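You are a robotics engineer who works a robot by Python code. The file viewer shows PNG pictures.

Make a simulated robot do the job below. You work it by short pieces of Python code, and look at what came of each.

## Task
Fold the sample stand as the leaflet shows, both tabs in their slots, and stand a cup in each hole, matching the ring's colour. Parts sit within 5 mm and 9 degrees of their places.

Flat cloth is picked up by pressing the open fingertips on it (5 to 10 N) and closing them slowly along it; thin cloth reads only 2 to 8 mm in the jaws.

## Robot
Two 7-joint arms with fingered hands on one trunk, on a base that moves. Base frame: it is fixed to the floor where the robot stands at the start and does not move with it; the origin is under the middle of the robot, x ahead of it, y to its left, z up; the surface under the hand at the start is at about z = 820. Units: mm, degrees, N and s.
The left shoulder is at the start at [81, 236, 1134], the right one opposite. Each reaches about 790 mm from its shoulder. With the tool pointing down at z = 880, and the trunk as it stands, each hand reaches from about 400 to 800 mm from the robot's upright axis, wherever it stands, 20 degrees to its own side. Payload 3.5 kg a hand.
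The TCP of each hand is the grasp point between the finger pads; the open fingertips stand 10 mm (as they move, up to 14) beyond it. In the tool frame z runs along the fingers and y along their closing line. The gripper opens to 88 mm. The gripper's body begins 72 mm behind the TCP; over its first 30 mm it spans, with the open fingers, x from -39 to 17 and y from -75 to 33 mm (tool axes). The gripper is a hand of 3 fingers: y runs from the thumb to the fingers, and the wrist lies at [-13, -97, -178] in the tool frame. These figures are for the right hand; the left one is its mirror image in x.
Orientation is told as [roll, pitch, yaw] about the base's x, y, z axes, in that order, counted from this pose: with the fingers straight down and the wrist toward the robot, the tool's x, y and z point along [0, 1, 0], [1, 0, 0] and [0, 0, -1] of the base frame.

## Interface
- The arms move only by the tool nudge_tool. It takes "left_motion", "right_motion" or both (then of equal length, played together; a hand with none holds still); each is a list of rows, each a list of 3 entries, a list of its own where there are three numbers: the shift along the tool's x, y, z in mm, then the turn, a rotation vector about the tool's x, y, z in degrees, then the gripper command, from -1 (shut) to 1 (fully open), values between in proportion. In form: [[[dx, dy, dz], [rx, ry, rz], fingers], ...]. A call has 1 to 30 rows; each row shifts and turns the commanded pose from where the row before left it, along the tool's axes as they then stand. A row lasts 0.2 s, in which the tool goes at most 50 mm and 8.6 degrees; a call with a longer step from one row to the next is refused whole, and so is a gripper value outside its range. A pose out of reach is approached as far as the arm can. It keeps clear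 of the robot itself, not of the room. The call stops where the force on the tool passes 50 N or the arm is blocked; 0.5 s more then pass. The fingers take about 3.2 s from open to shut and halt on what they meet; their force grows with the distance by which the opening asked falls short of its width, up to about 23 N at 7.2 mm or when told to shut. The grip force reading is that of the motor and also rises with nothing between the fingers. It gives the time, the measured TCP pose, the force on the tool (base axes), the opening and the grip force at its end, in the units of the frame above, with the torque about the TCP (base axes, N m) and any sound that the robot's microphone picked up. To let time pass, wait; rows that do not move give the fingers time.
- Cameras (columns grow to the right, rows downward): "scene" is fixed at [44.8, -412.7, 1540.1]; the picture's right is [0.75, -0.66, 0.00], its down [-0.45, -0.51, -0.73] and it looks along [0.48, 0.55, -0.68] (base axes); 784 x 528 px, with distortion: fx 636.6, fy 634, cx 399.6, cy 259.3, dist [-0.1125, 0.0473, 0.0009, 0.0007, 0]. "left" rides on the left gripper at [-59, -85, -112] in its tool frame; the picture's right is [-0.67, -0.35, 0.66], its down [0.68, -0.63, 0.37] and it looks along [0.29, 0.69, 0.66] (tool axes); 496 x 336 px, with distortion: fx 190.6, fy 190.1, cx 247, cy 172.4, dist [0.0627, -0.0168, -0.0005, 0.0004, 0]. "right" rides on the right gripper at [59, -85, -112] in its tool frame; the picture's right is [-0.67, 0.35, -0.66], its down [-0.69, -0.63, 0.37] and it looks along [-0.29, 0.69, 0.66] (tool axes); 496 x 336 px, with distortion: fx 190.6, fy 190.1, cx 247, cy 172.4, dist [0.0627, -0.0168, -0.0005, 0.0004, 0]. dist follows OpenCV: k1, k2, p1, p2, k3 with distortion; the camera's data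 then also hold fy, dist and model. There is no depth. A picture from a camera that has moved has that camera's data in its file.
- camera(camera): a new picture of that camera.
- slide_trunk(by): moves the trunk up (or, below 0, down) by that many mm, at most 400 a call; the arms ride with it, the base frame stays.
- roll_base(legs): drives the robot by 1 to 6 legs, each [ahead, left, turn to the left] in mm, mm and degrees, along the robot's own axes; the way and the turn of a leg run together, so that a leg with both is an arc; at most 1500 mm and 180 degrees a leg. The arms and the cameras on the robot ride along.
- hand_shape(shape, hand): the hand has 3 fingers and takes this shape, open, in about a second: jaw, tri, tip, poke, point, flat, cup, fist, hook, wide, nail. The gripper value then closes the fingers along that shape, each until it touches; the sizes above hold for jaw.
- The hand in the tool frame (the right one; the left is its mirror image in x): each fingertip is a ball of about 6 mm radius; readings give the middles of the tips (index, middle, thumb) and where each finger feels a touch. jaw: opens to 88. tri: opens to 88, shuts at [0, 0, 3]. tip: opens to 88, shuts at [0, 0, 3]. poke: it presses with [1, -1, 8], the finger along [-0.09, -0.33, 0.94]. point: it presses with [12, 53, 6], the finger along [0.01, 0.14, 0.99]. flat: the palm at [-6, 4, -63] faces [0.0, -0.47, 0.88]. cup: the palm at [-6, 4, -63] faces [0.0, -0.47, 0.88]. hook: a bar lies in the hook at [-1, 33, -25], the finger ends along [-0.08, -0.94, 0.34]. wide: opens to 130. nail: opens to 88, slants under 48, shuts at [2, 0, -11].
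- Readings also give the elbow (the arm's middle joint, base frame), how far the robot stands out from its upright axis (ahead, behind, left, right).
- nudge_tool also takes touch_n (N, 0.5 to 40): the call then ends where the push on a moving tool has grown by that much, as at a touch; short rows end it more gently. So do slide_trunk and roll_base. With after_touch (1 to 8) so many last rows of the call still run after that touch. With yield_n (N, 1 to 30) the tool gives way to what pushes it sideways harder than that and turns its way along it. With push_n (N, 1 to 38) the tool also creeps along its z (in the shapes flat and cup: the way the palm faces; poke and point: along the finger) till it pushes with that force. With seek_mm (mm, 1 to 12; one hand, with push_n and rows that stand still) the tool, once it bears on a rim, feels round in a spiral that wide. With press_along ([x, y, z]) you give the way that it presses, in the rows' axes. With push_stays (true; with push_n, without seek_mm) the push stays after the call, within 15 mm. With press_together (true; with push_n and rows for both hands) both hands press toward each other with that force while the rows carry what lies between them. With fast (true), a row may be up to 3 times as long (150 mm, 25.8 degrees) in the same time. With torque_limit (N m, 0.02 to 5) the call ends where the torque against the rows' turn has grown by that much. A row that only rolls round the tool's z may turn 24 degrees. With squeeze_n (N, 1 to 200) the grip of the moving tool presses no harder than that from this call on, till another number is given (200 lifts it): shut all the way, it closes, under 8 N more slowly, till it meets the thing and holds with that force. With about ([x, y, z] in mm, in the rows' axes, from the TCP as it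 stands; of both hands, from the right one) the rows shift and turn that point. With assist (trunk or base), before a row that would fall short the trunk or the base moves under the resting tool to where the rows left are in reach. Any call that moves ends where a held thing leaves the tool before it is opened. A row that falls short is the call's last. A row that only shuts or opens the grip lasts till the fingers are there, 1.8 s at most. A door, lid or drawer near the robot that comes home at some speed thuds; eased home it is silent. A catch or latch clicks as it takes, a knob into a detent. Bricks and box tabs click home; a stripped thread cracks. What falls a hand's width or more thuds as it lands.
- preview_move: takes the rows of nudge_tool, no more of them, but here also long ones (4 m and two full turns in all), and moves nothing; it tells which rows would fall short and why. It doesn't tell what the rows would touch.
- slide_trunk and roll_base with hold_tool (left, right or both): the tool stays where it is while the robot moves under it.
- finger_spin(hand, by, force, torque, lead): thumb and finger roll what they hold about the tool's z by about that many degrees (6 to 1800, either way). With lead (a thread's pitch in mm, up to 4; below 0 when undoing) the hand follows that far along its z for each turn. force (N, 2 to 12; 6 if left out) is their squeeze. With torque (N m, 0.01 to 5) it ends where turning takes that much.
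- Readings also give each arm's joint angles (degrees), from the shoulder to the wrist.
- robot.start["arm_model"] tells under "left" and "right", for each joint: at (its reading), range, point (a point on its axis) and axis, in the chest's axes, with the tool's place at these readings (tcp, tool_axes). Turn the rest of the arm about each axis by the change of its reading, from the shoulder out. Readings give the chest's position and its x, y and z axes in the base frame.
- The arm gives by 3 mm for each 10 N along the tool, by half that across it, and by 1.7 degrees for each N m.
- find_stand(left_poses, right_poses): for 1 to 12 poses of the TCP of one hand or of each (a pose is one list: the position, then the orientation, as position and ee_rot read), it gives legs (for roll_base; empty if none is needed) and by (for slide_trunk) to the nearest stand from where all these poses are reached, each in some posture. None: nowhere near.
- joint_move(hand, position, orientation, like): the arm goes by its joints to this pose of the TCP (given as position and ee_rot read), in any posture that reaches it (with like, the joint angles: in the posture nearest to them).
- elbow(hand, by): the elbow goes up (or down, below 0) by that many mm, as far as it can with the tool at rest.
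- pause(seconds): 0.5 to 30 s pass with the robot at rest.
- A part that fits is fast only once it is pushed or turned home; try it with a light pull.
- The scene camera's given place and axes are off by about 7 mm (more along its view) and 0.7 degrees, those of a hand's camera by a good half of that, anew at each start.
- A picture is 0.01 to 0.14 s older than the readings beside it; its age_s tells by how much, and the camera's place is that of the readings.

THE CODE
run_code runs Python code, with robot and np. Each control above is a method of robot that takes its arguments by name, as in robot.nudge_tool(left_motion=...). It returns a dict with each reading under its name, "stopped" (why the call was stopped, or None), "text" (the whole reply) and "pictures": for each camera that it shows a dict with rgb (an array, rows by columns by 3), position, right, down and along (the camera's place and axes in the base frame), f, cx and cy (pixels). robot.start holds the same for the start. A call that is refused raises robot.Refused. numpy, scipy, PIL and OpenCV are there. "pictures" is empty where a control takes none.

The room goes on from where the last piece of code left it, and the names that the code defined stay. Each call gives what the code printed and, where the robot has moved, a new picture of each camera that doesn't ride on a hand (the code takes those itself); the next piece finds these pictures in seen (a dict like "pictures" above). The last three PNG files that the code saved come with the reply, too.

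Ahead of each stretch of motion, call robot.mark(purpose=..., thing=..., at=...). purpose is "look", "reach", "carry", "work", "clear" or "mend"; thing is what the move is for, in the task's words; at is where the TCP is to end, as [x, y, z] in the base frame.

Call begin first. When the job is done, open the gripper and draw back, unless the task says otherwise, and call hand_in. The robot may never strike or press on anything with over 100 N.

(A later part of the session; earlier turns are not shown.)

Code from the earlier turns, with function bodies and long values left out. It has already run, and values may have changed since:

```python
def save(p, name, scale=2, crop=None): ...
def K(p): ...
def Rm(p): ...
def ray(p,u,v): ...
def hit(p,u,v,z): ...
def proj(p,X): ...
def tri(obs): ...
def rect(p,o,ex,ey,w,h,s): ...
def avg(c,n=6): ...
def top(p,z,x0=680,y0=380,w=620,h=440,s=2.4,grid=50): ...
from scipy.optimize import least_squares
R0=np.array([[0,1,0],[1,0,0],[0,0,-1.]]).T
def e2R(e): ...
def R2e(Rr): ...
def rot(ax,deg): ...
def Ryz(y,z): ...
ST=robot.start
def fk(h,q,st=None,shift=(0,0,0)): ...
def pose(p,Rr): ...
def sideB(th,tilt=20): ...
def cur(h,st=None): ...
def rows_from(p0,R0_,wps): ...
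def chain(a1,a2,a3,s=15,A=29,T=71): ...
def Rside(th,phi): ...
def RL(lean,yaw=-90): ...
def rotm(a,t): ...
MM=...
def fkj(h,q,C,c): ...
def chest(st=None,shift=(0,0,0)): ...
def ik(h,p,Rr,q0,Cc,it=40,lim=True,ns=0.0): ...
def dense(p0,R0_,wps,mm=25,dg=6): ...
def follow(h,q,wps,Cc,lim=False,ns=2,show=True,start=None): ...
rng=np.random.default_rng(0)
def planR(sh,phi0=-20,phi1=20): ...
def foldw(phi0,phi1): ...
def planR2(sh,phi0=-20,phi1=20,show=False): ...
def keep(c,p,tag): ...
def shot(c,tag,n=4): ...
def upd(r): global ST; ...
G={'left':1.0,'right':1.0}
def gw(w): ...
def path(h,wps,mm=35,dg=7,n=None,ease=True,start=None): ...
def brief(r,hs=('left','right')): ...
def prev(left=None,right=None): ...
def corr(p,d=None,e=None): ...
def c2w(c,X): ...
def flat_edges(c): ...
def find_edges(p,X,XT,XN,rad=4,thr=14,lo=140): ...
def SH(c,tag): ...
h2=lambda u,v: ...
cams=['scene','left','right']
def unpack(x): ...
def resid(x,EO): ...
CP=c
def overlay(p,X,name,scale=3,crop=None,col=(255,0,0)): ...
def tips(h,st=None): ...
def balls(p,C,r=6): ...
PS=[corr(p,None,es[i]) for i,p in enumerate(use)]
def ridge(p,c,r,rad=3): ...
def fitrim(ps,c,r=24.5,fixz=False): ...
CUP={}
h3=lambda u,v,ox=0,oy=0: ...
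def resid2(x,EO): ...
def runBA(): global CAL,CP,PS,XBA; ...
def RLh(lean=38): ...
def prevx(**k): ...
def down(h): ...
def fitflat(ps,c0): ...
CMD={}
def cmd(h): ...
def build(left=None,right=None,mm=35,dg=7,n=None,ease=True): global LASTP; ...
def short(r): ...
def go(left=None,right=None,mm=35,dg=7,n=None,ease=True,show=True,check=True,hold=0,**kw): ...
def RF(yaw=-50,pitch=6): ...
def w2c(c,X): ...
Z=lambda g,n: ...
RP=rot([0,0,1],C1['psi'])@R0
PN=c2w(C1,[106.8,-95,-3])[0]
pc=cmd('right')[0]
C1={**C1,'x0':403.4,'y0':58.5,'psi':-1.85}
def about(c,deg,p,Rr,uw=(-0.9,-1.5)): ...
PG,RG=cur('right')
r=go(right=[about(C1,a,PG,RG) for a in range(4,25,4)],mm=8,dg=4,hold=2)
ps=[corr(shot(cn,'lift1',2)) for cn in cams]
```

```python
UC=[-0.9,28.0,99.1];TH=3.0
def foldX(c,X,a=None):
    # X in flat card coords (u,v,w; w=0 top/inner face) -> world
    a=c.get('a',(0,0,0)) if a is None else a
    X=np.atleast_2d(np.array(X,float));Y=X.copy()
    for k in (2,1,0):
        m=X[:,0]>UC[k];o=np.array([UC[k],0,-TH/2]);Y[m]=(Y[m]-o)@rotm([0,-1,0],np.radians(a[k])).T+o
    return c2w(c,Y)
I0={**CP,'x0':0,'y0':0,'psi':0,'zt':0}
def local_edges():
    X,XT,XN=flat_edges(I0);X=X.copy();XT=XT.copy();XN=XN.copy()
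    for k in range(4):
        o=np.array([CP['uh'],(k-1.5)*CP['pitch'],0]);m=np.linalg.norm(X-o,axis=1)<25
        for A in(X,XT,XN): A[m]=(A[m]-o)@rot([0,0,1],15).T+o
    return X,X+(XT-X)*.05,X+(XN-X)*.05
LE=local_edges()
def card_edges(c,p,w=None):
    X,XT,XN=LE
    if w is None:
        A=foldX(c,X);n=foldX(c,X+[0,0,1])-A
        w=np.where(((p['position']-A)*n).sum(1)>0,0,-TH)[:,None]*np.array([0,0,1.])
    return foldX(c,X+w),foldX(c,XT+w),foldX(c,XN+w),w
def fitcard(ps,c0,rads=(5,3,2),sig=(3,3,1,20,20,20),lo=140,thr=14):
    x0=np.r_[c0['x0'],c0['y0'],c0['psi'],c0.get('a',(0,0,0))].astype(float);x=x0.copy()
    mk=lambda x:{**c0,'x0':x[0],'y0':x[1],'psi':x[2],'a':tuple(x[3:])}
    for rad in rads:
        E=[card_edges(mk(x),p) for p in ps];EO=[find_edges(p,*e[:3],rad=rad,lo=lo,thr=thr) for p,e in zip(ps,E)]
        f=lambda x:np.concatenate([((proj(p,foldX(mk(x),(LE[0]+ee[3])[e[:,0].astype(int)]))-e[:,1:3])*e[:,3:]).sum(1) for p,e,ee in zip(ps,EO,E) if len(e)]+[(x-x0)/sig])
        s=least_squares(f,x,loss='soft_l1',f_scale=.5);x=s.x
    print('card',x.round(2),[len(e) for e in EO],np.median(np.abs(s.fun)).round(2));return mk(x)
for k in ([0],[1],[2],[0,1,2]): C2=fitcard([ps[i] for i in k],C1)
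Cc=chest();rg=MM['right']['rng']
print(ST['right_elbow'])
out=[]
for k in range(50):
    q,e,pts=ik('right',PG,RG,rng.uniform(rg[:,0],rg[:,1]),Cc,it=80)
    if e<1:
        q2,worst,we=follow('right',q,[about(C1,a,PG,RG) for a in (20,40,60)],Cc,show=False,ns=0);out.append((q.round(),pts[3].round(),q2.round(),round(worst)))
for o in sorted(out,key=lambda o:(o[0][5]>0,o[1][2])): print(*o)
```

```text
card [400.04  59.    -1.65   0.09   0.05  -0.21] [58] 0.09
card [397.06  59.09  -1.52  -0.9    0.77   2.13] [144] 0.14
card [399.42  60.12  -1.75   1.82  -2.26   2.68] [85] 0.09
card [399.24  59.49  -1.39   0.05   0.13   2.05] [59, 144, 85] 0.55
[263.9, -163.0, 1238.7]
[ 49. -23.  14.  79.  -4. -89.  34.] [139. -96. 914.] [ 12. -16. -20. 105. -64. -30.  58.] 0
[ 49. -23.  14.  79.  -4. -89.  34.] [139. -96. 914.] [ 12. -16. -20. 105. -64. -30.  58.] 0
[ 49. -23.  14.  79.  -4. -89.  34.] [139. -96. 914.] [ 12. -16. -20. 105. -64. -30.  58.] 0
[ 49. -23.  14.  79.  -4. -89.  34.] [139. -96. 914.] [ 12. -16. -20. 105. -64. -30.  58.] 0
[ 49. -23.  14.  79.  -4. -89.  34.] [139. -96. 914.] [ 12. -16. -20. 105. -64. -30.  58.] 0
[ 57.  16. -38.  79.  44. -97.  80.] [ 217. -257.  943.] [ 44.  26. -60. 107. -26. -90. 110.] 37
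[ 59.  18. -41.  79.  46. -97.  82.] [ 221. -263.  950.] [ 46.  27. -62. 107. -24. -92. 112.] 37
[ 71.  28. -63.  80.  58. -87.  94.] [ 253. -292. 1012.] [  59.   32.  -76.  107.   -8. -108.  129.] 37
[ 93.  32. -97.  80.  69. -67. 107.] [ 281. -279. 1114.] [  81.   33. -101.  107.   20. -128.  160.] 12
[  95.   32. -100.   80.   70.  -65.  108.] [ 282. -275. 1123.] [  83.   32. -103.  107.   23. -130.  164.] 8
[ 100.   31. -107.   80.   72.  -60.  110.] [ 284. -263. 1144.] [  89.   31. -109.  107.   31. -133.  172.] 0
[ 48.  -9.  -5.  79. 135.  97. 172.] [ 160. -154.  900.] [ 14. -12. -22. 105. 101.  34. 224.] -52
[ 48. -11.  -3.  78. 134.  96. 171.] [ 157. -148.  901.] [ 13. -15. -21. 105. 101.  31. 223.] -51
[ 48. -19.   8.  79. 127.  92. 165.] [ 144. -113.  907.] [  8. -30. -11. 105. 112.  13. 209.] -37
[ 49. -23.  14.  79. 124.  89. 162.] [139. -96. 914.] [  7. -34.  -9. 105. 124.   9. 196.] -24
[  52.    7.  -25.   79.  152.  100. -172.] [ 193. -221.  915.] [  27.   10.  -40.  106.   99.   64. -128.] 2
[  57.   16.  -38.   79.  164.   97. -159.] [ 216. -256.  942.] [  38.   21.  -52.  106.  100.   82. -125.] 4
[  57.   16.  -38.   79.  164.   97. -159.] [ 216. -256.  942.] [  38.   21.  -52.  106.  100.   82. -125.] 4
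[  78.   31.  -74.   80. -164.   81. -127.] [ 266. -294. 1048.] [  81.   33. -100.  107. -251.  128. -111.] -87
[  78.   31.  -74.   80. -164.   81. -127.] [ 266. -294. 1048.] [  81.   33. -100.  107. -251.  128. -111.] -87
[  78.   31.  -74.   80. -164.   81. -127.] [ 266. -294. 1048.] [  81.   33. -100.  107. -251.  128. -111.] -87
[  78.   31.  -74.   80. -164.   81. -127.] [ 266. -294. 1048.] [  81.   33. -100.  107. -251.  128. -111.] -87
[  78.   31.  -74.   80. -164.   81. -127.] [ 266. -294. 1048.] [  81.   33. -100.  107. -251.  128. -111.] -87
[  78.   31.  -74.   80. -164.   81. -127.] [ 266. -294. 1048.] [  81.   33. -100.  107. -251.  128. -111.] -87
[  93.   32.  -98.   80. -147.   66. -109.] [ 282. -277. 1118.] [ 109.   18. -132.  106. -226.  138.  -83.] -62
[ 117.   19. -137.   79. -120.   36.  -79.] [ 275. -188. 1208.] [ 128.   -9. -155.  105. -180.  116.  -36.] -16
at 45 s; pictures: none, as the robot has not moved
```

```python
C1={**C1,'x0':399.7,'y0':59.4,'psi':-1.7,'a':(0,0,0)}
RI=rot([0,0,1],C1['psi'])@rot([0,1,0],9)@R0
TI=np.array([2.1,48.9,2.0])
PI=c2w(C1,[137,-6,8])[0]-RI@TI
w=[(PI+[0,-10,35],RI,1),(PI,RI,1)]
arc=[(about(C1,a,c2w(C1,[131.5,-6,2])[0],RI)[0]-RI@TI,RI) for a in (30,60,90,110)]
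print(prevx(right=w+arc,mm=30))
follow('right',ST['right_joint angles'],w+arc,chest())
robot.mark(purpose='mend',thing='sample stand (new touch on the far edge)',at=[float(v) for v in PI])
G['right']=1.0
go(right=w,mm=14,dg=5,squeeze_n=200,hold=2)
print(w2c(C1,tips('right')))
robot.mark(purpose='work',thing='sample stand (hold the base down)',at=ST['left_position'])
r=upd(robot.nudge_tool(left_motion=Z(1,5),push_n=12,press_along=down('left'),push_stays=True));brief(r)
def look(tag,c,which=(0,1,2),n=1,fit=(0,2),**kw):
    global ps
    ps=[corr(shot(cn,tag,n)) for cn in cams]
    if fit: c=fitcard([ps[i] for i in fit],c,**kw)
    for i in which: overlay(ps[i],np.vstack([card_edges(c,ps[i])[0],balls(ps[i],tips('right')[[0,2]],5)]),cams[i]+'.png',3 if i==0 else 2,(200,180,580,460) if i==0 else None)
    return c
C1=look('idx0',C1,which=(1,2));print(w2c(C1,tips('right')),w2c(C1,tips('left')))
```

```text
every row is in reach
right fingertips at the last pose, as now bent (base frame): [[309.0, 57.0, 964.0], [306.0, 47.0, 995.0], [292.0, 56.0, 967.0]]
[488.  39. 876.] [ 120.   15. -125.   69.  -94.   50. -112.] 0.0 elb [ 266. -159. 1221.] wr [ 420.   28. 1067.]
[488.  49. 841.] [ 115.   12. -125.   65.  -96.   49. -110.] 0.0 elb [ 269. -147. 1191.] wr [ 420.   38. 1032.]
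[463.  49. 901.] [ 124.   17. -122.   76.  -96.   53. -108.] 0.0 elb [ 259. -161. 1246.] wr [ 395.   39. 1091.]
[414.  51. 948.] [ 133.   22. -120.   90.  -98.   56. -101.] 0.0 elb [ 237. -172. 1299.] wr [ 346.   40. 1138.]
[347.  53. 964.] [ 140.   24. -118.  104. -101.   57.  -89.] 0.0 elb [ 214. -173. 1333.] wr [ 279.   42. 1154.]
[302.  54. 955.] [ 143.   23. -116.  112. -104.   58.  -79.] 0.0 elb [ 204. -163. 1343.] wr [ 234.   44. 1145.]
right [489.0, 47.3, 840.5] [-0.1, 9.0, -1.7] F [-0.2, 0.5, 0.5] T [0.0, -0.03, 0.01] w 83.1 gf 0.0 
   tips [[0.3, 48.6, 1.9], [-7.1, -2.9, -39.9], [0.4, -51.1, 0.7]] q [113.6, 12.7, -121.7, 65.3, -100.6, 51.4, -109.9]
t 48.1 stopped None {'left_mean force': [0.06, 0.47, 2.84], 'left_touch': [None, [10.4, 89.7, -12.0], None], 'right_mean force': [0.03, 0.07, -0.22], "right joints allow a turn about the tool's z of": [30.0, -40.0]}
[[137.32400348  -9.14879529   7.84652181]
 [ 92.99902503 -16.47582929  57.20096294]
 [ 39.03916969  -9.04670105  24.6280898 ]]
left [252.5, 115.9, 813.4] [-7.1, 3.2, -46.1] F [-2.1, 1.7, 6.7] T [-0.41, -0.51, -0.02] w 80.6 gf 0.1 
   tips [[-8.6, 80.6, -20.4], [8.9, 91.8, -20.0], [-33.9, 47.8, -38.8]] q [41.0, 61.5, -54.7, 135.1, 65.3, -69.7, 54.7]
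right [487.8, 49.1, 841.6] [-0.1, 8.9, -1.7] F [-0.4, -0.1, 1.2] T [0.0, -0.02, 0.02] w 83.1 gf 0.1 
   tips [[0.3, 48.6, 1.9], [-7.1, -2.9, -39.9], [0.4, -51.1, 0.7]] q [113.6, 12.8, -121.8, 65.6, -100.8, 51.3, -109.6]
t 49.7 stopped None {'left_mean force': [-0.89, 1.04, 5.04], 'left_still pressing with': 12, 'left_touch': [None, [9.6, 91.6, -15.9], None], 'right_mean force': [0.03, 0.07, -0.18], "left joints allow a turn about the tool's z of": [110.0, -60.0]}
card [400.71  60.04  -1.64   1.84  -2.09   1.83] [59, 107] 0.24
[[135.09083807  -8.18561429   9.029796  ]
 [ 90.67259724 -15.46893278  58.30680031]
 [ 36.77701274  -7.98675371  25.63979912]] [[ -95.67022878   -9.89795531    7.00046796]
 [ -75.6625173    -5.26960223    3.81930006]
 [-134.18428679   -4.09477606   30.18409248]]
at 50 s; pictures: scene, left.png, right.png
```

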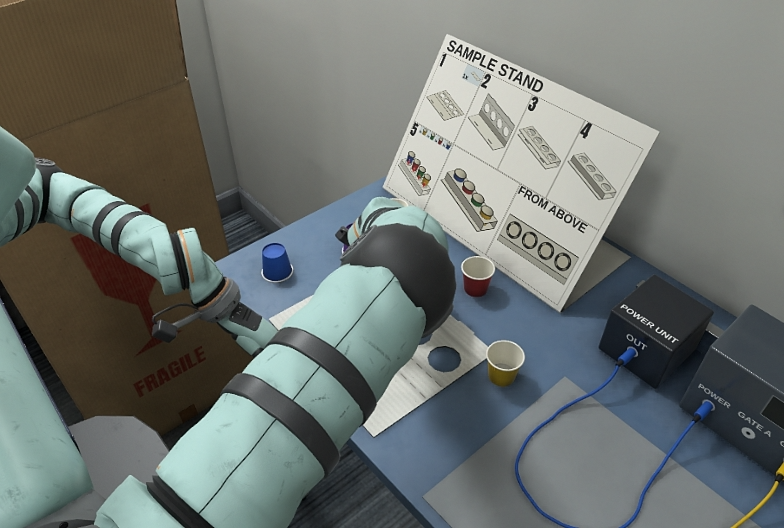

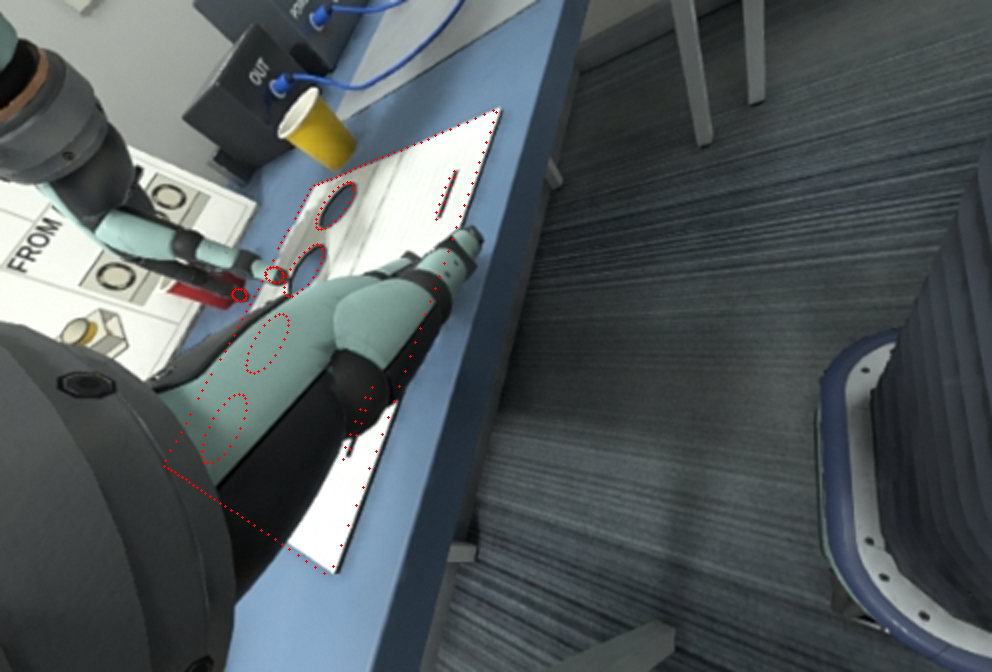

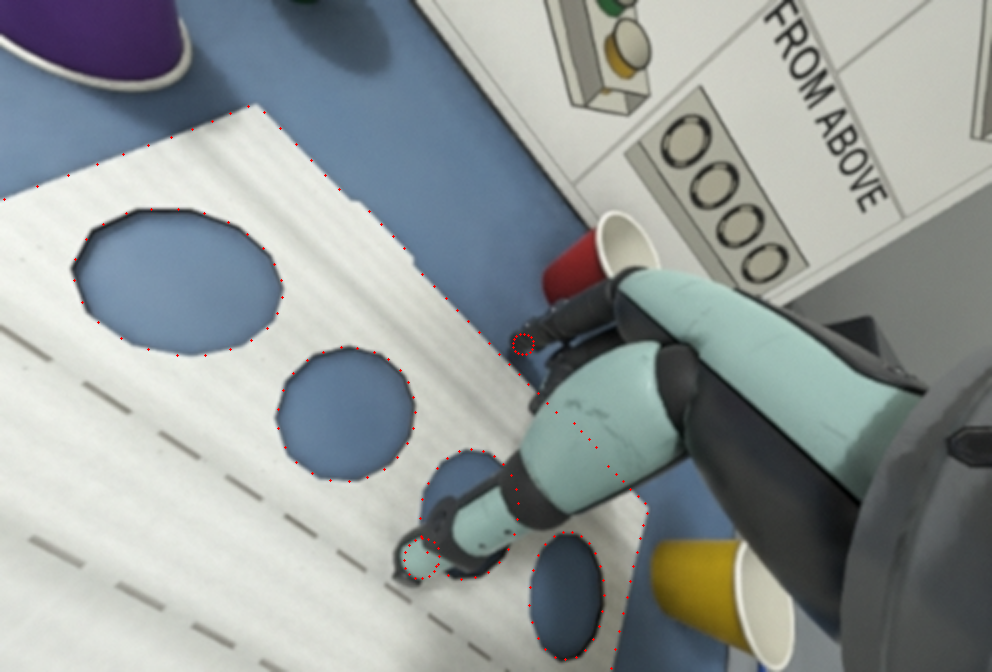

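```python
pc=cmd('right')[0]
robot.mark(purpose='reach',thing='sample stand (far edge of the card)',at=[float(v) for v in pc+[-4,0,-7]])
r=go(right=[(pc+[0,0,-10],RI)],mm=1.5,ease=False,touch_n=1.5);brief(r,['left'])
print(w2c(C1,tips('right')),w2c(C1,tips('left')))
```

```text
right [489.3, 49.2, 834.6] [0.0, 8.8, -1.7] F [0.6, -0.1, 1.7] T [-0.01, -0.09, -0.03] w 83.1 gf 0.1 
   tips [[0.3, 48.6, 1.9], [-7.1, -2.9, -39.9], [0.4, -51.1, 0.7]] q [113.0, 12.7, -121.2, 65.3, -102.1, 51.7, -109.3]
t 51.6 stopped stopped in row 7 (right hand): the force on the tool changed by as much as was asked; the commanded pose now lies on the row's line, as far along as the tool got {'left_still pressing with': 12, 'left_touch': [None, [9.8, 91.2, -15.1], None], 'right_touch': [[1.5, 51.1, 5.8], None, None], "right joints allow a turn about the tool's z of": [30.0, -40.0], 'stopped in row 7 (right hand)': "the force on the tool changed by as much as was asked; the commanded pose now lies on the row's line, as far along as the tool got"}
left [252.5, 116.0, 812.7] [-6.8, 2.3, -46.2] F [-0.8, 1.8, 11.5] T [-0.72, -0.88, 0.04] w 80.6 gf 0.0 
   tips [[-8.6, 80.6, -20.4], [9.5, 91.3, -17.5], [-33.9, 47.8, -38.8]] q [40.7, 61.8, -54.1, 135.7, 64.5, -69.1, 54.7]
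t 51.6 stopped stopped in row 7 (right hand): the force on the tool changed by as much as was asked; the commanded pose now lies on the row's line, as far along as the tool got {'left_still pressing with': 12, 'left_touch': [None, [9.8, 91.2, -15.1], None], 'right_touch': [[1.5, 51.1, 5.8], None, None], "right joints allow a turn about the tool's z of": [30.0, -40.0], 'stopped in row 7 (right hand)': "the force on the tool changed by as much as was asked; the commanded pose now lies on the row's line, as far along as the tool got"}
[[136.60376301  -8.0393314    2.11361339]
 [ 92.09754736 -15.39552933  51.3003303 ]
 [ 38.26112244  -7.84253669  18.55217532]] [[ -96.05453715   -9.77890251    7.54936791]
 [ -76.21100322   -4.57672676    2.10129225]
 [-134.89688605   -3.73194294   30.11474431]]
at 52 s; pictures: scene
```

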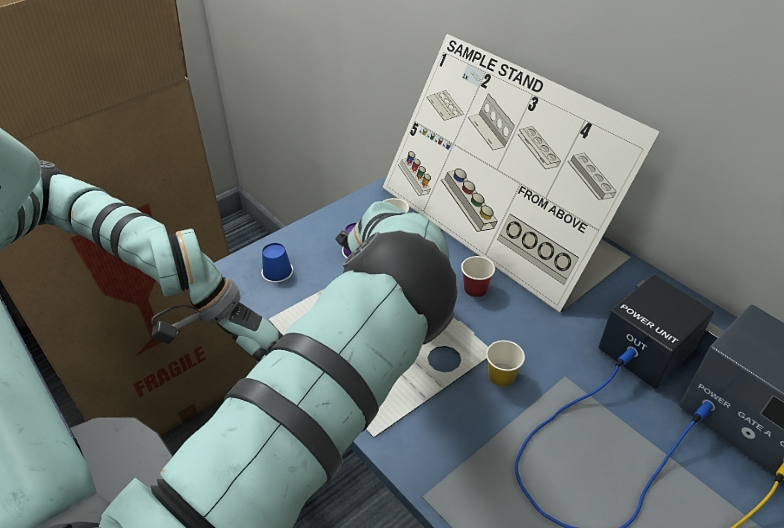

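```python
pc,Rr=cur('right');U=rot([0,0,1],C1['psi'])@[1,0,0]
r=go(right=[(pc-2*U+[0,0,.3],Rr),(pc-14*U+[0,0,.3],Rr)],mm=1.5,ease=False,touch_n=4);brief(r,['left'])
C1=look('idx1',C1,which=(2,),sig=(3,3,1,1,1,1));print(w2c(C1,tips('right')),w2c(C1,tips('left')))
```

```text
right [482.0, 48.5, 837.0] [0.0, 8.4, -1.8] F [4.5, -0.8, 4.8] T [0.02, -0.25, 0.0] w 75.8 gf 0.1 
   tips [[0.6, 43.7, 2.8], [-7.1, -2.9, -39.9], [0.4, -51.1, 0.7]] q [114.4, 13.4, -121.6, 68.6, -103.6, 51.5, -106.0]
t 53.9 stopped stopped in row 9 (right hand): the force on the tool changed by as much as was asked; the commanded pose now lies on the row's line, as far along as the tool got {'left_still pressing with': 12, 'left_touch': [None, [9.7, 88.6, -13.2], None], 'right_touch': [[-2.3, 45.4, 6.5], None, None], "right joints allow a turn about the tool's z of": [30.0, -40.0], 'stopped in row 9 (right hand)': "the force on the tool changed by as much as was asked; the commanded pose now lies on the row's line, as far along as the tool got"}
left [253.4, 113.7, 815.3] [-6.8, 2.1, -46.1] F [0.6, 0.4, 14.2] T [-0.76, -0.99, 0.01] w 80.6 gf 0.0 
   tips [[-8.6, 80.6, -20.4], [8.8, 88.8, -15.9], [-33.9, 47.8, -38.8]] q [40.7, 61.9, -54.0, 135.9, 64.4, -69.0, 54.8]
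t 53.9 stopped stopped in row 9 (right hand): the force on the tool changed by as much as was asked; the commanded pose now lies on the row's line, as far along as the tool got {'left_still pressing with': 12, 'left_touch': [None, [9.7, 88.6, -13.2], None], 'right_touch': [[-2.3, 45.4, 6.5], None, None], "right joints allow a turn about the tool's z of": [30.0, -40.0], 'stopped in row 9 (right hand)': "the force on the tool changed by as much as was asked; the commanded pose now lies on the row's line, as far along as the tool got"}
card [400.07  59.55  -1.8    2.73  -3.01   0.78] [68, 104] 0.25
[[125.05778639  -7.86385092   4.67256807]
 [ 85.19563142 -15.56483669  53.72196582]
 [ 31.58154855  -8.06616254  20.59871108]] [[ -94.37257094  -11.66383696   10.43335826]
 [ -76.98439525   -5.23536452    3.60869064]
 [-133.29797148   -5.73683941   32.88717515]]
at 55 s; pictures: scene, right.png
```

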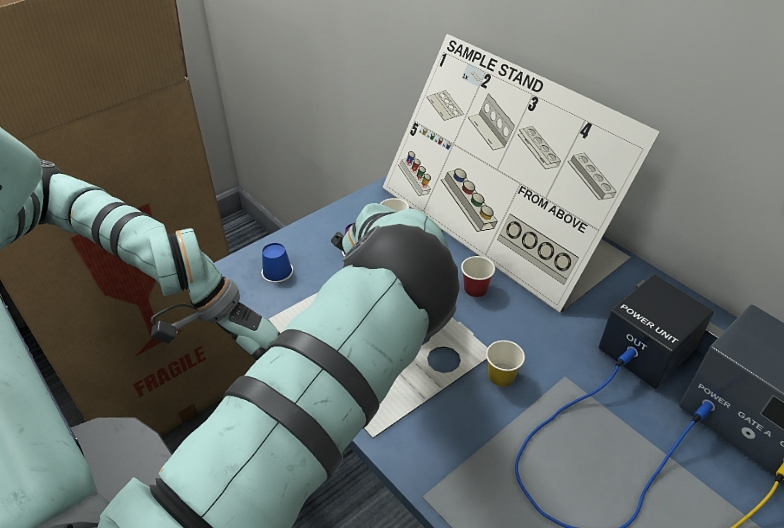

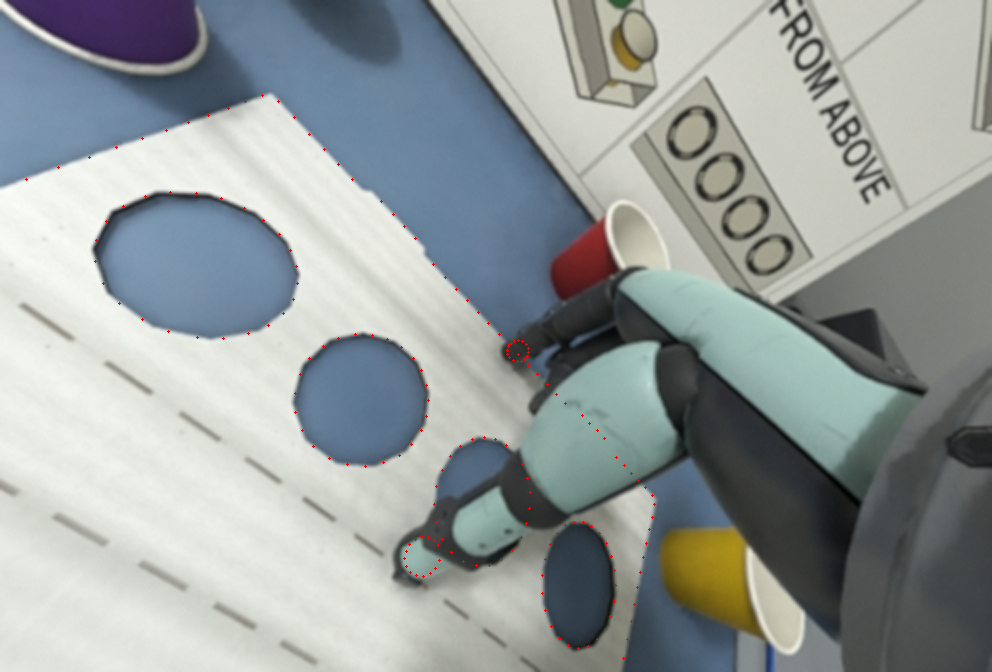

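```python
C1={**C1,'a':(0,0,0)}
RB=rot([0,0,1],C1['psi']-90)@R0
PB=c2w(C1,[63.6,-61.9,-7])[0]
def bridgew(th,lean,P0=None,Rb=None):
    P0=PB if P0 is None else P0;Rb=RB if Rb is None else Rb
    g=np.array([0,0,-5.5]);pg,_=about(C1,th,P0+Rb@g,Rb);Rr=about(C1,lean,P0,Rb)[1];return pg-Rr@g,Rr
p,Rr=cur('right')
w=[(p+[0,0,20],Rr,1),(PB+[0,0,35],RB,gw(28)),(PB,RB,gw(28))]
for LL in([(15,15),(30,30),(45,40),(70,45),(100,55)],[(15,5),(30,10),(45,15),(70,25)]):
    follow('right',ST['right_joint angles'],w+[bridgew(*a) for a in LL],chest())
    print(prevx(right=w+[bridgew(*a) for a in LL],mm=30,dg=8))
```

```text
[482.  48. 857.] [ 116.   14. -120.   68. -102.   53. -109.] 0.0 elb [ 269. -159. 1200.] wr [ 412.   38. 1047.]
[462.  -4. 851.] [ 107.   -6. -128.   28. -101.  116.  -80.] 0.0 elb [ 242.  -81. 1119.] wr [ 452.   93. 1029.]
[462.  -4. 816.] [  97.  -13. -128.   10. -108.  119.  -87.] 1.0 elb [ 223.  -67. 1067.] wr [451.  92. 994.]
[461.  -4. 833.] [  83.  -31. -134.  -29. -119.  116.  -94.] 0.0 elb [143. -21. 995.] wr [ 406.   94. 1002.]
[456.  -4. 849.] [  73.  -40. -137.  -44. -124.  102.  -84.] 0.0 elb [ 90.  -2. 975.] wr [359.  96. 997.]
[446.  -4. 863.] [  66.  -46. -141.  -52. -129.   93.  -74.] 0.0 elb [ 53.   8. 969.] wr [325.  97. 991.]
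[423.  -3. 878.] [  60.  -53. -143.  -60. -135.   87.  -69.] 0.0 elb [ 16.  20. 974.] wr [292.  98. 995.]
[391.  -2. 882.] [  43.  -62. -149.  -67. -147.   75.  -51.] 0.0 elb [-38.  33. 991.] wr [241. 100. 974.]
every row is in reach
right fingertips at the last pose, as now bent (base frame): [[392.0, -44.0, 878.0], [353.0, 2.0, 897.0], [392.0, 49.0, 879.0]]
[482.  48. 857.] [ 116.   14. -120.   68. -102.   53. -109.] 0.0 elb [ 269. -159. 1200.] wr [ 412.   38. 1047.]
[462.  -4. 851.] [ 107.   -6. -128.   28. -101.  116.  -80.] 0.0 elb [ 242.  -81. 1119.] wr [ 452.   93. 1029.]
[462.  -4. 816.] [  97.  -13. -128.   10. -108.  119.  -87.] 1.0 elb [ 223.  -67. 1067.] wr [451.  92. 994.]
[460.  -4. 833.] [  89.  -23. -134.  -15. -114.  124. -100.] 0.0 elb [ 180.  -39. 1020.] wr [ 435.   93. 1009.]
[454.  -4. 849.] [  85.  -29. -135.  -28. -119.  124. -103.] 0.0 elb [ 152.  -24. 1003.] wr [ 414.   94. 1021.]
[444.  -4. 862.] [  81.  -35. -137.  -38. -123.  121. -103.] 0.0 elb [125. -11. 992.] wr [ 389.   95. 1030.]
[422.  -3. 877.] [  73.  -44. -140.  -53. -127.  112.  -97.] 0.0 elb [ 70.   8. 978.] wr [ 338.   97. 1033.]
every row is in reach
right fingertips at the last pose, as now bent (base frame): [[422.0, -45.0, 871.0], [397.0, 0.0, 908.0], [422.0, 48.0, 874.0]]
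at 58 s; pictures: scene
```

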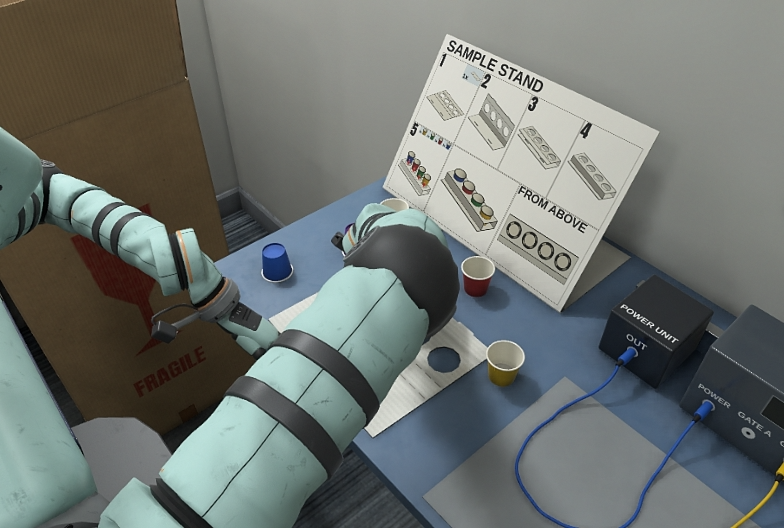

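```python
RP=rot([0,0,1],C1['psi'])@R0
p,Rr=cur('right')
for v in(-31,-94):
    PN=c2w(C1,[106.8,v,-6.5])[0]
    w=[(p+[0,0,14],Rr),(PN+[0,0,14],RP),(PN,RP)]+[about(C1,a,PN,RP) for a in (10,20,30,40,50,60)]
    follow('right',ST['right_joint angles'],w,chest(),lim=True,ns=0)
    print(robot.preview_move(right_motion=rows_from(p,Rr,[(a,b,0) for a,b in w]))['text'])
```

```text
[482.  48. 851.] [ 115.   14. -121.   68. -102.   52. -109.] 0.0 elb [ 269. -157. 1196.] wr [ 412.   38. 1041.]
[506.  25. 831.] [ 114.   14. -127.   70. -115.   46.  -92.] 0.0 elb [ 271. -160. 1190.] wr [ 409.   16. 1008.]
[506.  25. 817.] [ 113.   13. -128.   69. -116.   46.  -91.] 0.0 elb [ 272. -158. 1179.] wr [409.  16. 994.]
[505.  25. 835.] [ 118.   11. -132.   78. -134.   49.  -70.] 0.0 elb [ 265. -146. 1202.] wr [378.  17. 994.]
[501.  25. 854.] [ 121.    9. -135.   85. -149.   59.  -56.] 0.0 elb [ 257. -131. 1216.] wr [349.  17. 988.]
[494.  26. 871.] [ 125.    5. -139.   90. -159.   71.  -48.] 0.0 elb [ 246. -109. 1223.] wr [321.  18. 977.]
[484.  26. 887.] [ 128.   -2. -144.   93. -164.   82.  -42.] 0.3 elb [ 229.  -76. 1224.] wr [295.  19. 961.]
[471.  26. 901.] [ 131.  -10. -147.   95. -164.   93.  -37.] 12.7 elb [ 205.  -40. 1214.] wr [266.  27. 941.]
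[456.  27. 912.] [ 131.  -17. -147.   95. -164.  106.  -37.] 36.7 elb [ 184.  -13. 1196.] wr [232.  41. 918.]
right hand would fall short: row 7, 8, 9 (row 7: the arm would meet the robot's body; short by 12.0 mm and 6.0 degrees; another posture of the arm reaches the last pose; with assist the robot looks for a place from which the rows are in reach)
right fingertips at the last pose, as now bent (base frame): [[480.0, 26.0, 943.0], [419.0, 21.0, 927.0], [430.0, 28.0, 865.0]]
[482.  48. 851.] [ 115.   14. -121.   68. -102.   52. -109.] 0.0 elb [ 269. -157. 1196.] wr [ 412.   38. 1041.]
[504. -38. 831.] [ 115.   23. -130.   81. -123.   43.  -85.] 0.0 elb [ 275. -207. 1208.] wr [ 407.  -47. 1008.]
[504. -38. 817.] [ 113.   22. -130.   80. -125.   42.  -84.] 0.0 elb [ 277. -205. 1197.] wr [407. -47. 994.]
[503. -38. 835.] [ 117.   22. -132.   88. -146.   50.  -65.] 0.0 elb [ 273. -200. 1214.] wr [376. -46. 994.]
[499. -38. 854.] [ 119.   21. -135.   94. -161.   62.  -55.] 0.0 elb [ 270. -190. 1224.] wr [347. -46. 988.]
[492. -37. 871.] [ 128.    8. -147.   99. -164.   68.  -35.] 8.7 elb [ 244. -120. 1244.] wr [316. -39. 978.]
[482. -37. 887.] [ 131.   -0. -147.  103. -164.   81.  -29.] 40.5 elb [ 225.  -79. 1240.] wr [276. -18. 964.]
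[469. -37. 901.] [ 133.   -9. -147.  105. -164.   94.  -26.] 65.9 elb [ 203.  -42. 1225.] wr [237.  -3. 943.]
[454. -36. 912.] [ 133.  -17. -147.  106. -164.  107.  -26.] 85.2 elb [ 182.  -13. 1203.] wr [202.   4. 917.]
right hand would fall short: row 6, 7, 8, 9 (row 6: joint 3, 5 at its end (1 is at the shoulder); short by 4.0 mm and 2.0 degrees; another posture of the arm reaches the last pose; with assist the robot looks for a place from which the rows are in reach)
right fingertips at the last pose, as now bent (base frame): [[478.0, -37.0, 944.0], [417.0, -42.0, 927.0], [428.0, -35.0, 865.0]]
at 61 s; pictures: scene
```

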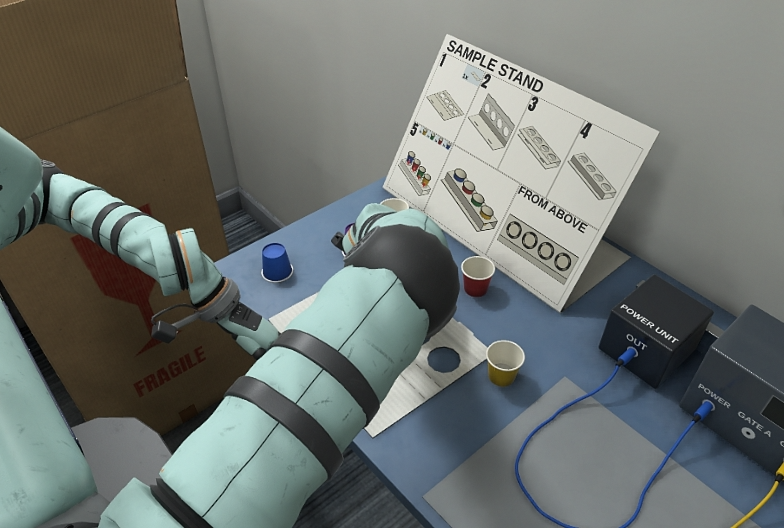

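```python
PN=c2w(C1,[106.8,-32,-6.5])[0]
robot.mark(purpose='mend',thing='sample stand (pinch the far edge again)',at=[float(v) for v in PN])
go(right=[(p+[1,0,12],Rr,gw(70)),(PN+[0,0,14],RP,gw(47)),(PN+[0,0,8],RP,gw(47))],mm=8,dg=3,hold=1)
C1=look('n2',C1,which=(),fit=(2,),sig=(3,3,1,.05,.05,.05));t=w2c(C1,tips('right'));print(t)
e=rot([0,0,1],C1['psi'])@np.array([106.8-(t[0,0]+t[2,0])/2,-32-(t[0,1]+t[2,1])/2,0]);print(e)
assert np.abs(e).max()<4
pc=cmd('right')[0]
r=go(right=[(pc+e+[0,0,-4],RP),(pc+e+[0,0,-13],RP)],mm=2,ease=False,touch_n=3)
print(w2c(C1,tips('right')))
r=upd(robot.nudge_tool(right_motion=Z(G['right'],1)+Z(-1,4),squeeze_n=15,push_n=4));G['right']=-1;brief(r);CMD['right']=None
C1=look('n3',C1,which=(),fit=(0,2),sig=(3,3,1,.5,.5,.5));print(w2c(C1,tips('right')))
save(ps[2],'right.png',6,(150,130,360,330))
```

```text
right [504.8, 27.9, 828.7] [0.2, 1.3, -1.8] F [0.2, 0.4, 0.4] T [-0.02, -0.02, 0.0] w 49.9 gf 0.2 
   tips [[0.1, 29.3, -9.0], [-8.0, -4.1, -39.7], [-0.5, -34.5, -11.1]] q [114.7, 14.6, -126.1, 72.0, -115.0, 47.0, -92.5]
t 64.0 stopped stopped in row 10 (right hand): the held thing left the tool; the commanded pose is now the measured one {'left_still pressing with': 12, 'left_touch': [None, [11.4, 89.3, -14.2], None], "right joints allow a turn about the tool's z of": [50.0, -30.0], 'stopped in row 10 (right hand)': 'the held thing left the tool; the commanded pose is now the measured one'}
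card [400.34  55.24  -4.92   0.92   0.02  -0.  ] [96] 0.19
[[135.8686171  -16.60613471  13.85959772]
 [103.66803751 -26.58001205  45.28099879]
 [ 72.2600868  -20.6803503   17.40440244]]
[  1.58028381 -13.54213588   0.        ]
Traceback (most recent call last):
  File "code31", line 7, in <module>
    assert np.abs(e).max()<4
           ^^^^^^^^^^^^^^^^^
AssertionError
at 64 s; pictures: scene
```

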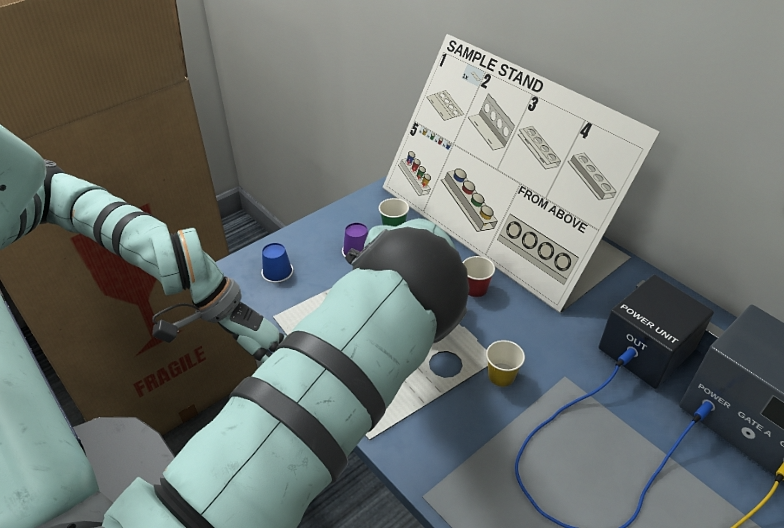

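```python
C1=look('n2b',{**C1,'a':(0,0,0)},fit=(0,2),sig=(3,3,1,.02,.02,.02));print(w2c(C1,tips('right')),w2c(C1,tips('left')),ST['left_force'])
print(c2w(C1,[[90,-130,0],[118,-130,0]]))
for nme,c in CUP.items():
    o=fitrim([PS[i] for i in (0,1,2,3,4)]+([PS[6]] if nme=='red' else []),c[:3]);CUP[nme]=o[0];print(nme,o)
```

```text
card [400.46  54.89  -4.78   0.81   0.01   0.  ] [62, 101] 0.59
[[135.68463666 -16.59113571  13.85959772]
 [103.46053393 -26.48874949  45.28099879]
 [ 72.06663883 -20.51474524  17.40440244]] [[ -94.79956527  -12.4533593     9.52851889]
 [ -75.24498453   -4.08760345    4.46368904]
 [-133.80507927   -8.24299555   32.22945971]] [-2.5, -1.7, 10.1]
[[479.30189911 -82.16234683 823.17364104]
 [507.20438184 -84.49718245 823.17364104]]
yellow (array([ 501.7, -108.2,  866.3,   24.5]), [45, 0, 48, 0, 36], np.float64(0.14))
red (array([597.1,  34. , 866.3,  24.3]), [47, 48, 48, 45, 47, 41], np.float64(0.12))
green (array([596.3, 230.7, 865.7,  24.3]), [48, 48, 0, 47, 15], np.float64(0.18))
blue (array([381.3, 271.6, 821.6,  24.9]), [18, 12, 0, 14, 0], np.float64(0.05))
purple (array([511.3, 225.8, 821.5,  25. ]), [14, 18, 0, 11, 0], np.float64(0.06))
at 64 s; pictures: scene.png, left.png, right.png
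```

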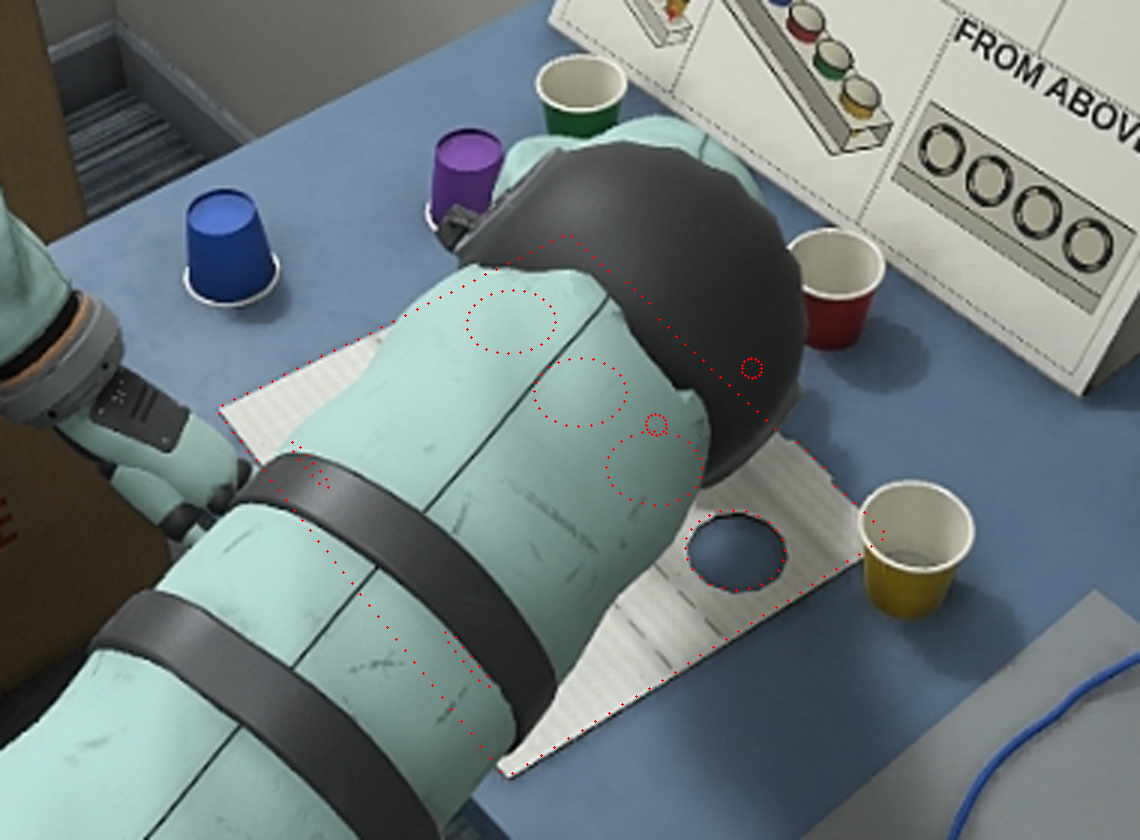

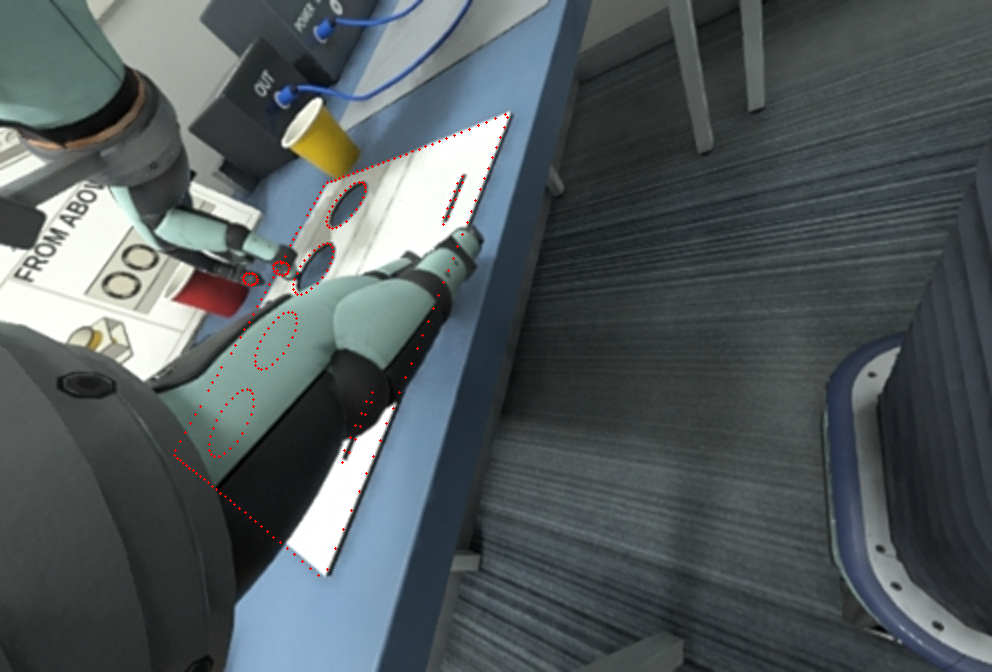

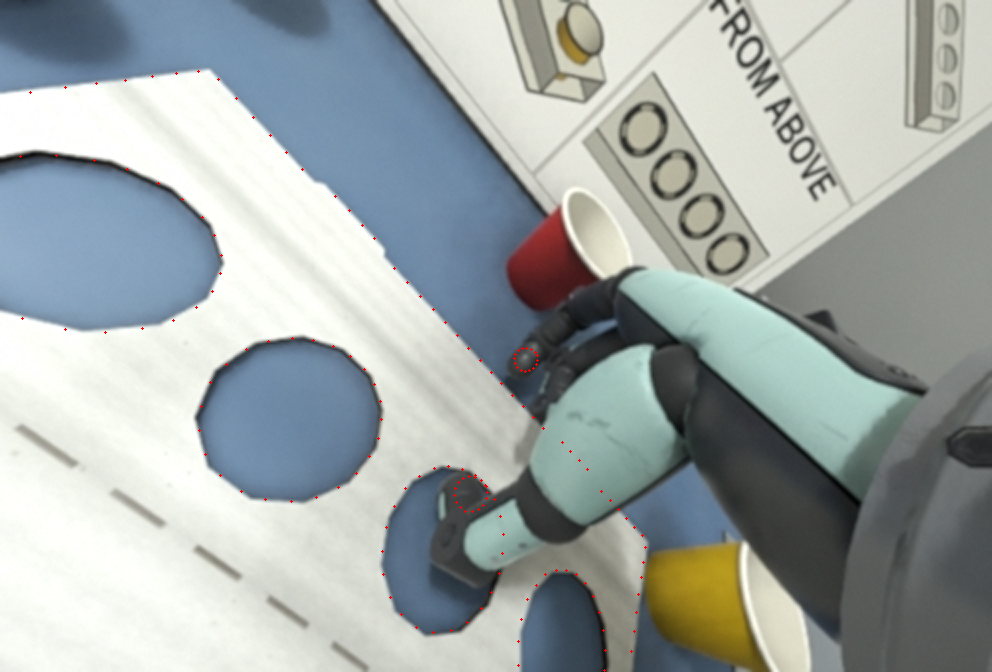

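```python
C1={**C1,'a':(0,0,0)}
RP=rot([0,0,1],C1['psi'])@R0
PN=c2w(C1,[106.8,-32,-6.5])[0]
robot.mark(purpose='mend',thing='sample stand (pinch the far edge again)',at=[float(v) for v in PN])
G['right']=gw(46)
go(right=[(PN+[0,0,7],RP,gw(46))],mm=6,dg=3)
t=w2c(C1,tips('right'));print(t)
e=rot([0,0,1],C1['psi'])@np.array([106.8-(t[0,0]+t[2,0])/2,-32-(t[0,1]+t[2,1])/2,0])*.6;print(e)
assert np.abs(e).max()<3
pc=cmd('right')[0]
r=go(right=[(pc+e+[0,0,-3],RP),(pc+e+[0,0,-12],RP)],mm=2,ease=False,touch_n=3)
print(w2c(C1,tips('right')))
r=upd(robot.nudge_tool(right_motion=Z(G['right'],1)+Z(-1,4),squeeze_n=15,push_n=4));G['right']=-1;brief(r);CMD['right']=None
C1=look('n3',C1,which=(),fit=(0,2),sig=(3,3,1,.05,.05,.05));print(w2c(C1,tips('right')))
save(ps[2],'right.png',6,(150,130,360,330))
```

```text
right [502.2, 13.5, 827.0] [0.0, 0.2, -4.8] F [-0.4, -0.8, 0.2] T [-0.01, -0.03, -0.01] w 45.5 gf 0.0 
   tips [[0.3, 28.7, -10.2], [-7.5, -2.9, -39.4], [0.0, -29.9, -11.4]] q [115.0, 15.0, -127.6, 74.0, -118.0, 48.3, -87.0]
t 65.3 stopped None {'left_still pressing with': 12, 'left_touch': [None, [10.3, 89.7, -14.8], None], "right joints allow a turn about the tool's z of": [50.0, -40.0]}
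[[133.57687364 -32.46980572  13.92611512]
 [102.07671788 -40.26061188  43.23624181]
 [ 74.98133436 -32.75270304  15.33065998]]
[1.53785219 0.23934936 0.        ]
right [505.1, 12.3, 816.2] [0.0, 0.2, -4.8] F [0.2, 0.0, 1.7] T [0.01, -0.01, 0.01] w 46.0 gf 0.1 
   tips [[-0.2, 29.1, -10.7], [-7.5, -2.9, -39.4], [0.0, -29.9, -11.4]] q [113.6, 14.3, -127.8, 72.6, -118.4, 47.9, -86.9]
t 67.3 stopped stopped in row 7 (right hand): the force on the tool changed by as much as was asked; the commanded pose now lies on the row's line, as far along as the tool got {'left_still pressing with': 12, 'left_touch': [None, [10.3, 90.3, -14.2], None], 'right_touch': [[3.1, 26.7, -4.7], None, [-2.9, -26.3, -4.8]], "right joints allow a turn about the tool's z of": [50.0, -40.0], 'stopped in row 7 (right hand)': "the force on the tool changed by as much as was asked; the commanded pose now lies on the row's line, as far along as the tool got"}
[[136.96843495 -33.92392139   3.62471581]
 [105.06668226 -41.21461031  32.43624181]
 [ 77.97129875 -33.70670147   4.53065998]]
left [254.1, 115.5, 814.7] [-6.7, 2.4, -46.1] F [2.2, -1.5, 12.7] T [-0.73, -0.9, 0.04] w 80.6 gf 0.1 
   tips [[-8.6, 80.6, -20.4], [9.7, 90.3, -16.9], [-33.9, 47.8, -38.8]] q [40.9, 61.8, -54.1, 135.8, 64.6, -69.2, 54.9]
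right [504.0, 13.7, 815.7] [0.0, -0.1, -4.8] F [3.2, 0.7, 3.6] T [-0.01, -0.1, 0.03] w 36.4 gf 5.0 
   tips [[1.2, 24.7, -11.1], [-6.9, -2.4, -43.7], [1.5, -21.9, -10.9]] q [113.7, 14.2, -128.0, 72.9, -119.2, 47.9, -85.9]
t 69.6 stopped None {'left_mean force': [2.51, -1.2, 12.6], 'left_still pressing with': 12, 'left_touch': [None, [9.2, 88.5, -14.7], None], 'right_mean force': [0.81, 0.16, 2.67], 'right_touch': [[0.4, 22.7, -6.8], None, [-1.1, -17.7, -5.8]], "right joints allow a turn about the tool's z of": [50.0, -40.0]}
card [400.49  54.8   -4.81   0.17   0.02   0.  ] [66, 81] 0.33
[[131.27755679 -31.06381559   3.66945166]
 [104.12256093 -39.17005089  36.22210361]
 [ 84.67790918 -30.77451537   3.38811966]]
at 70 s; pictures: scene, right.png
```

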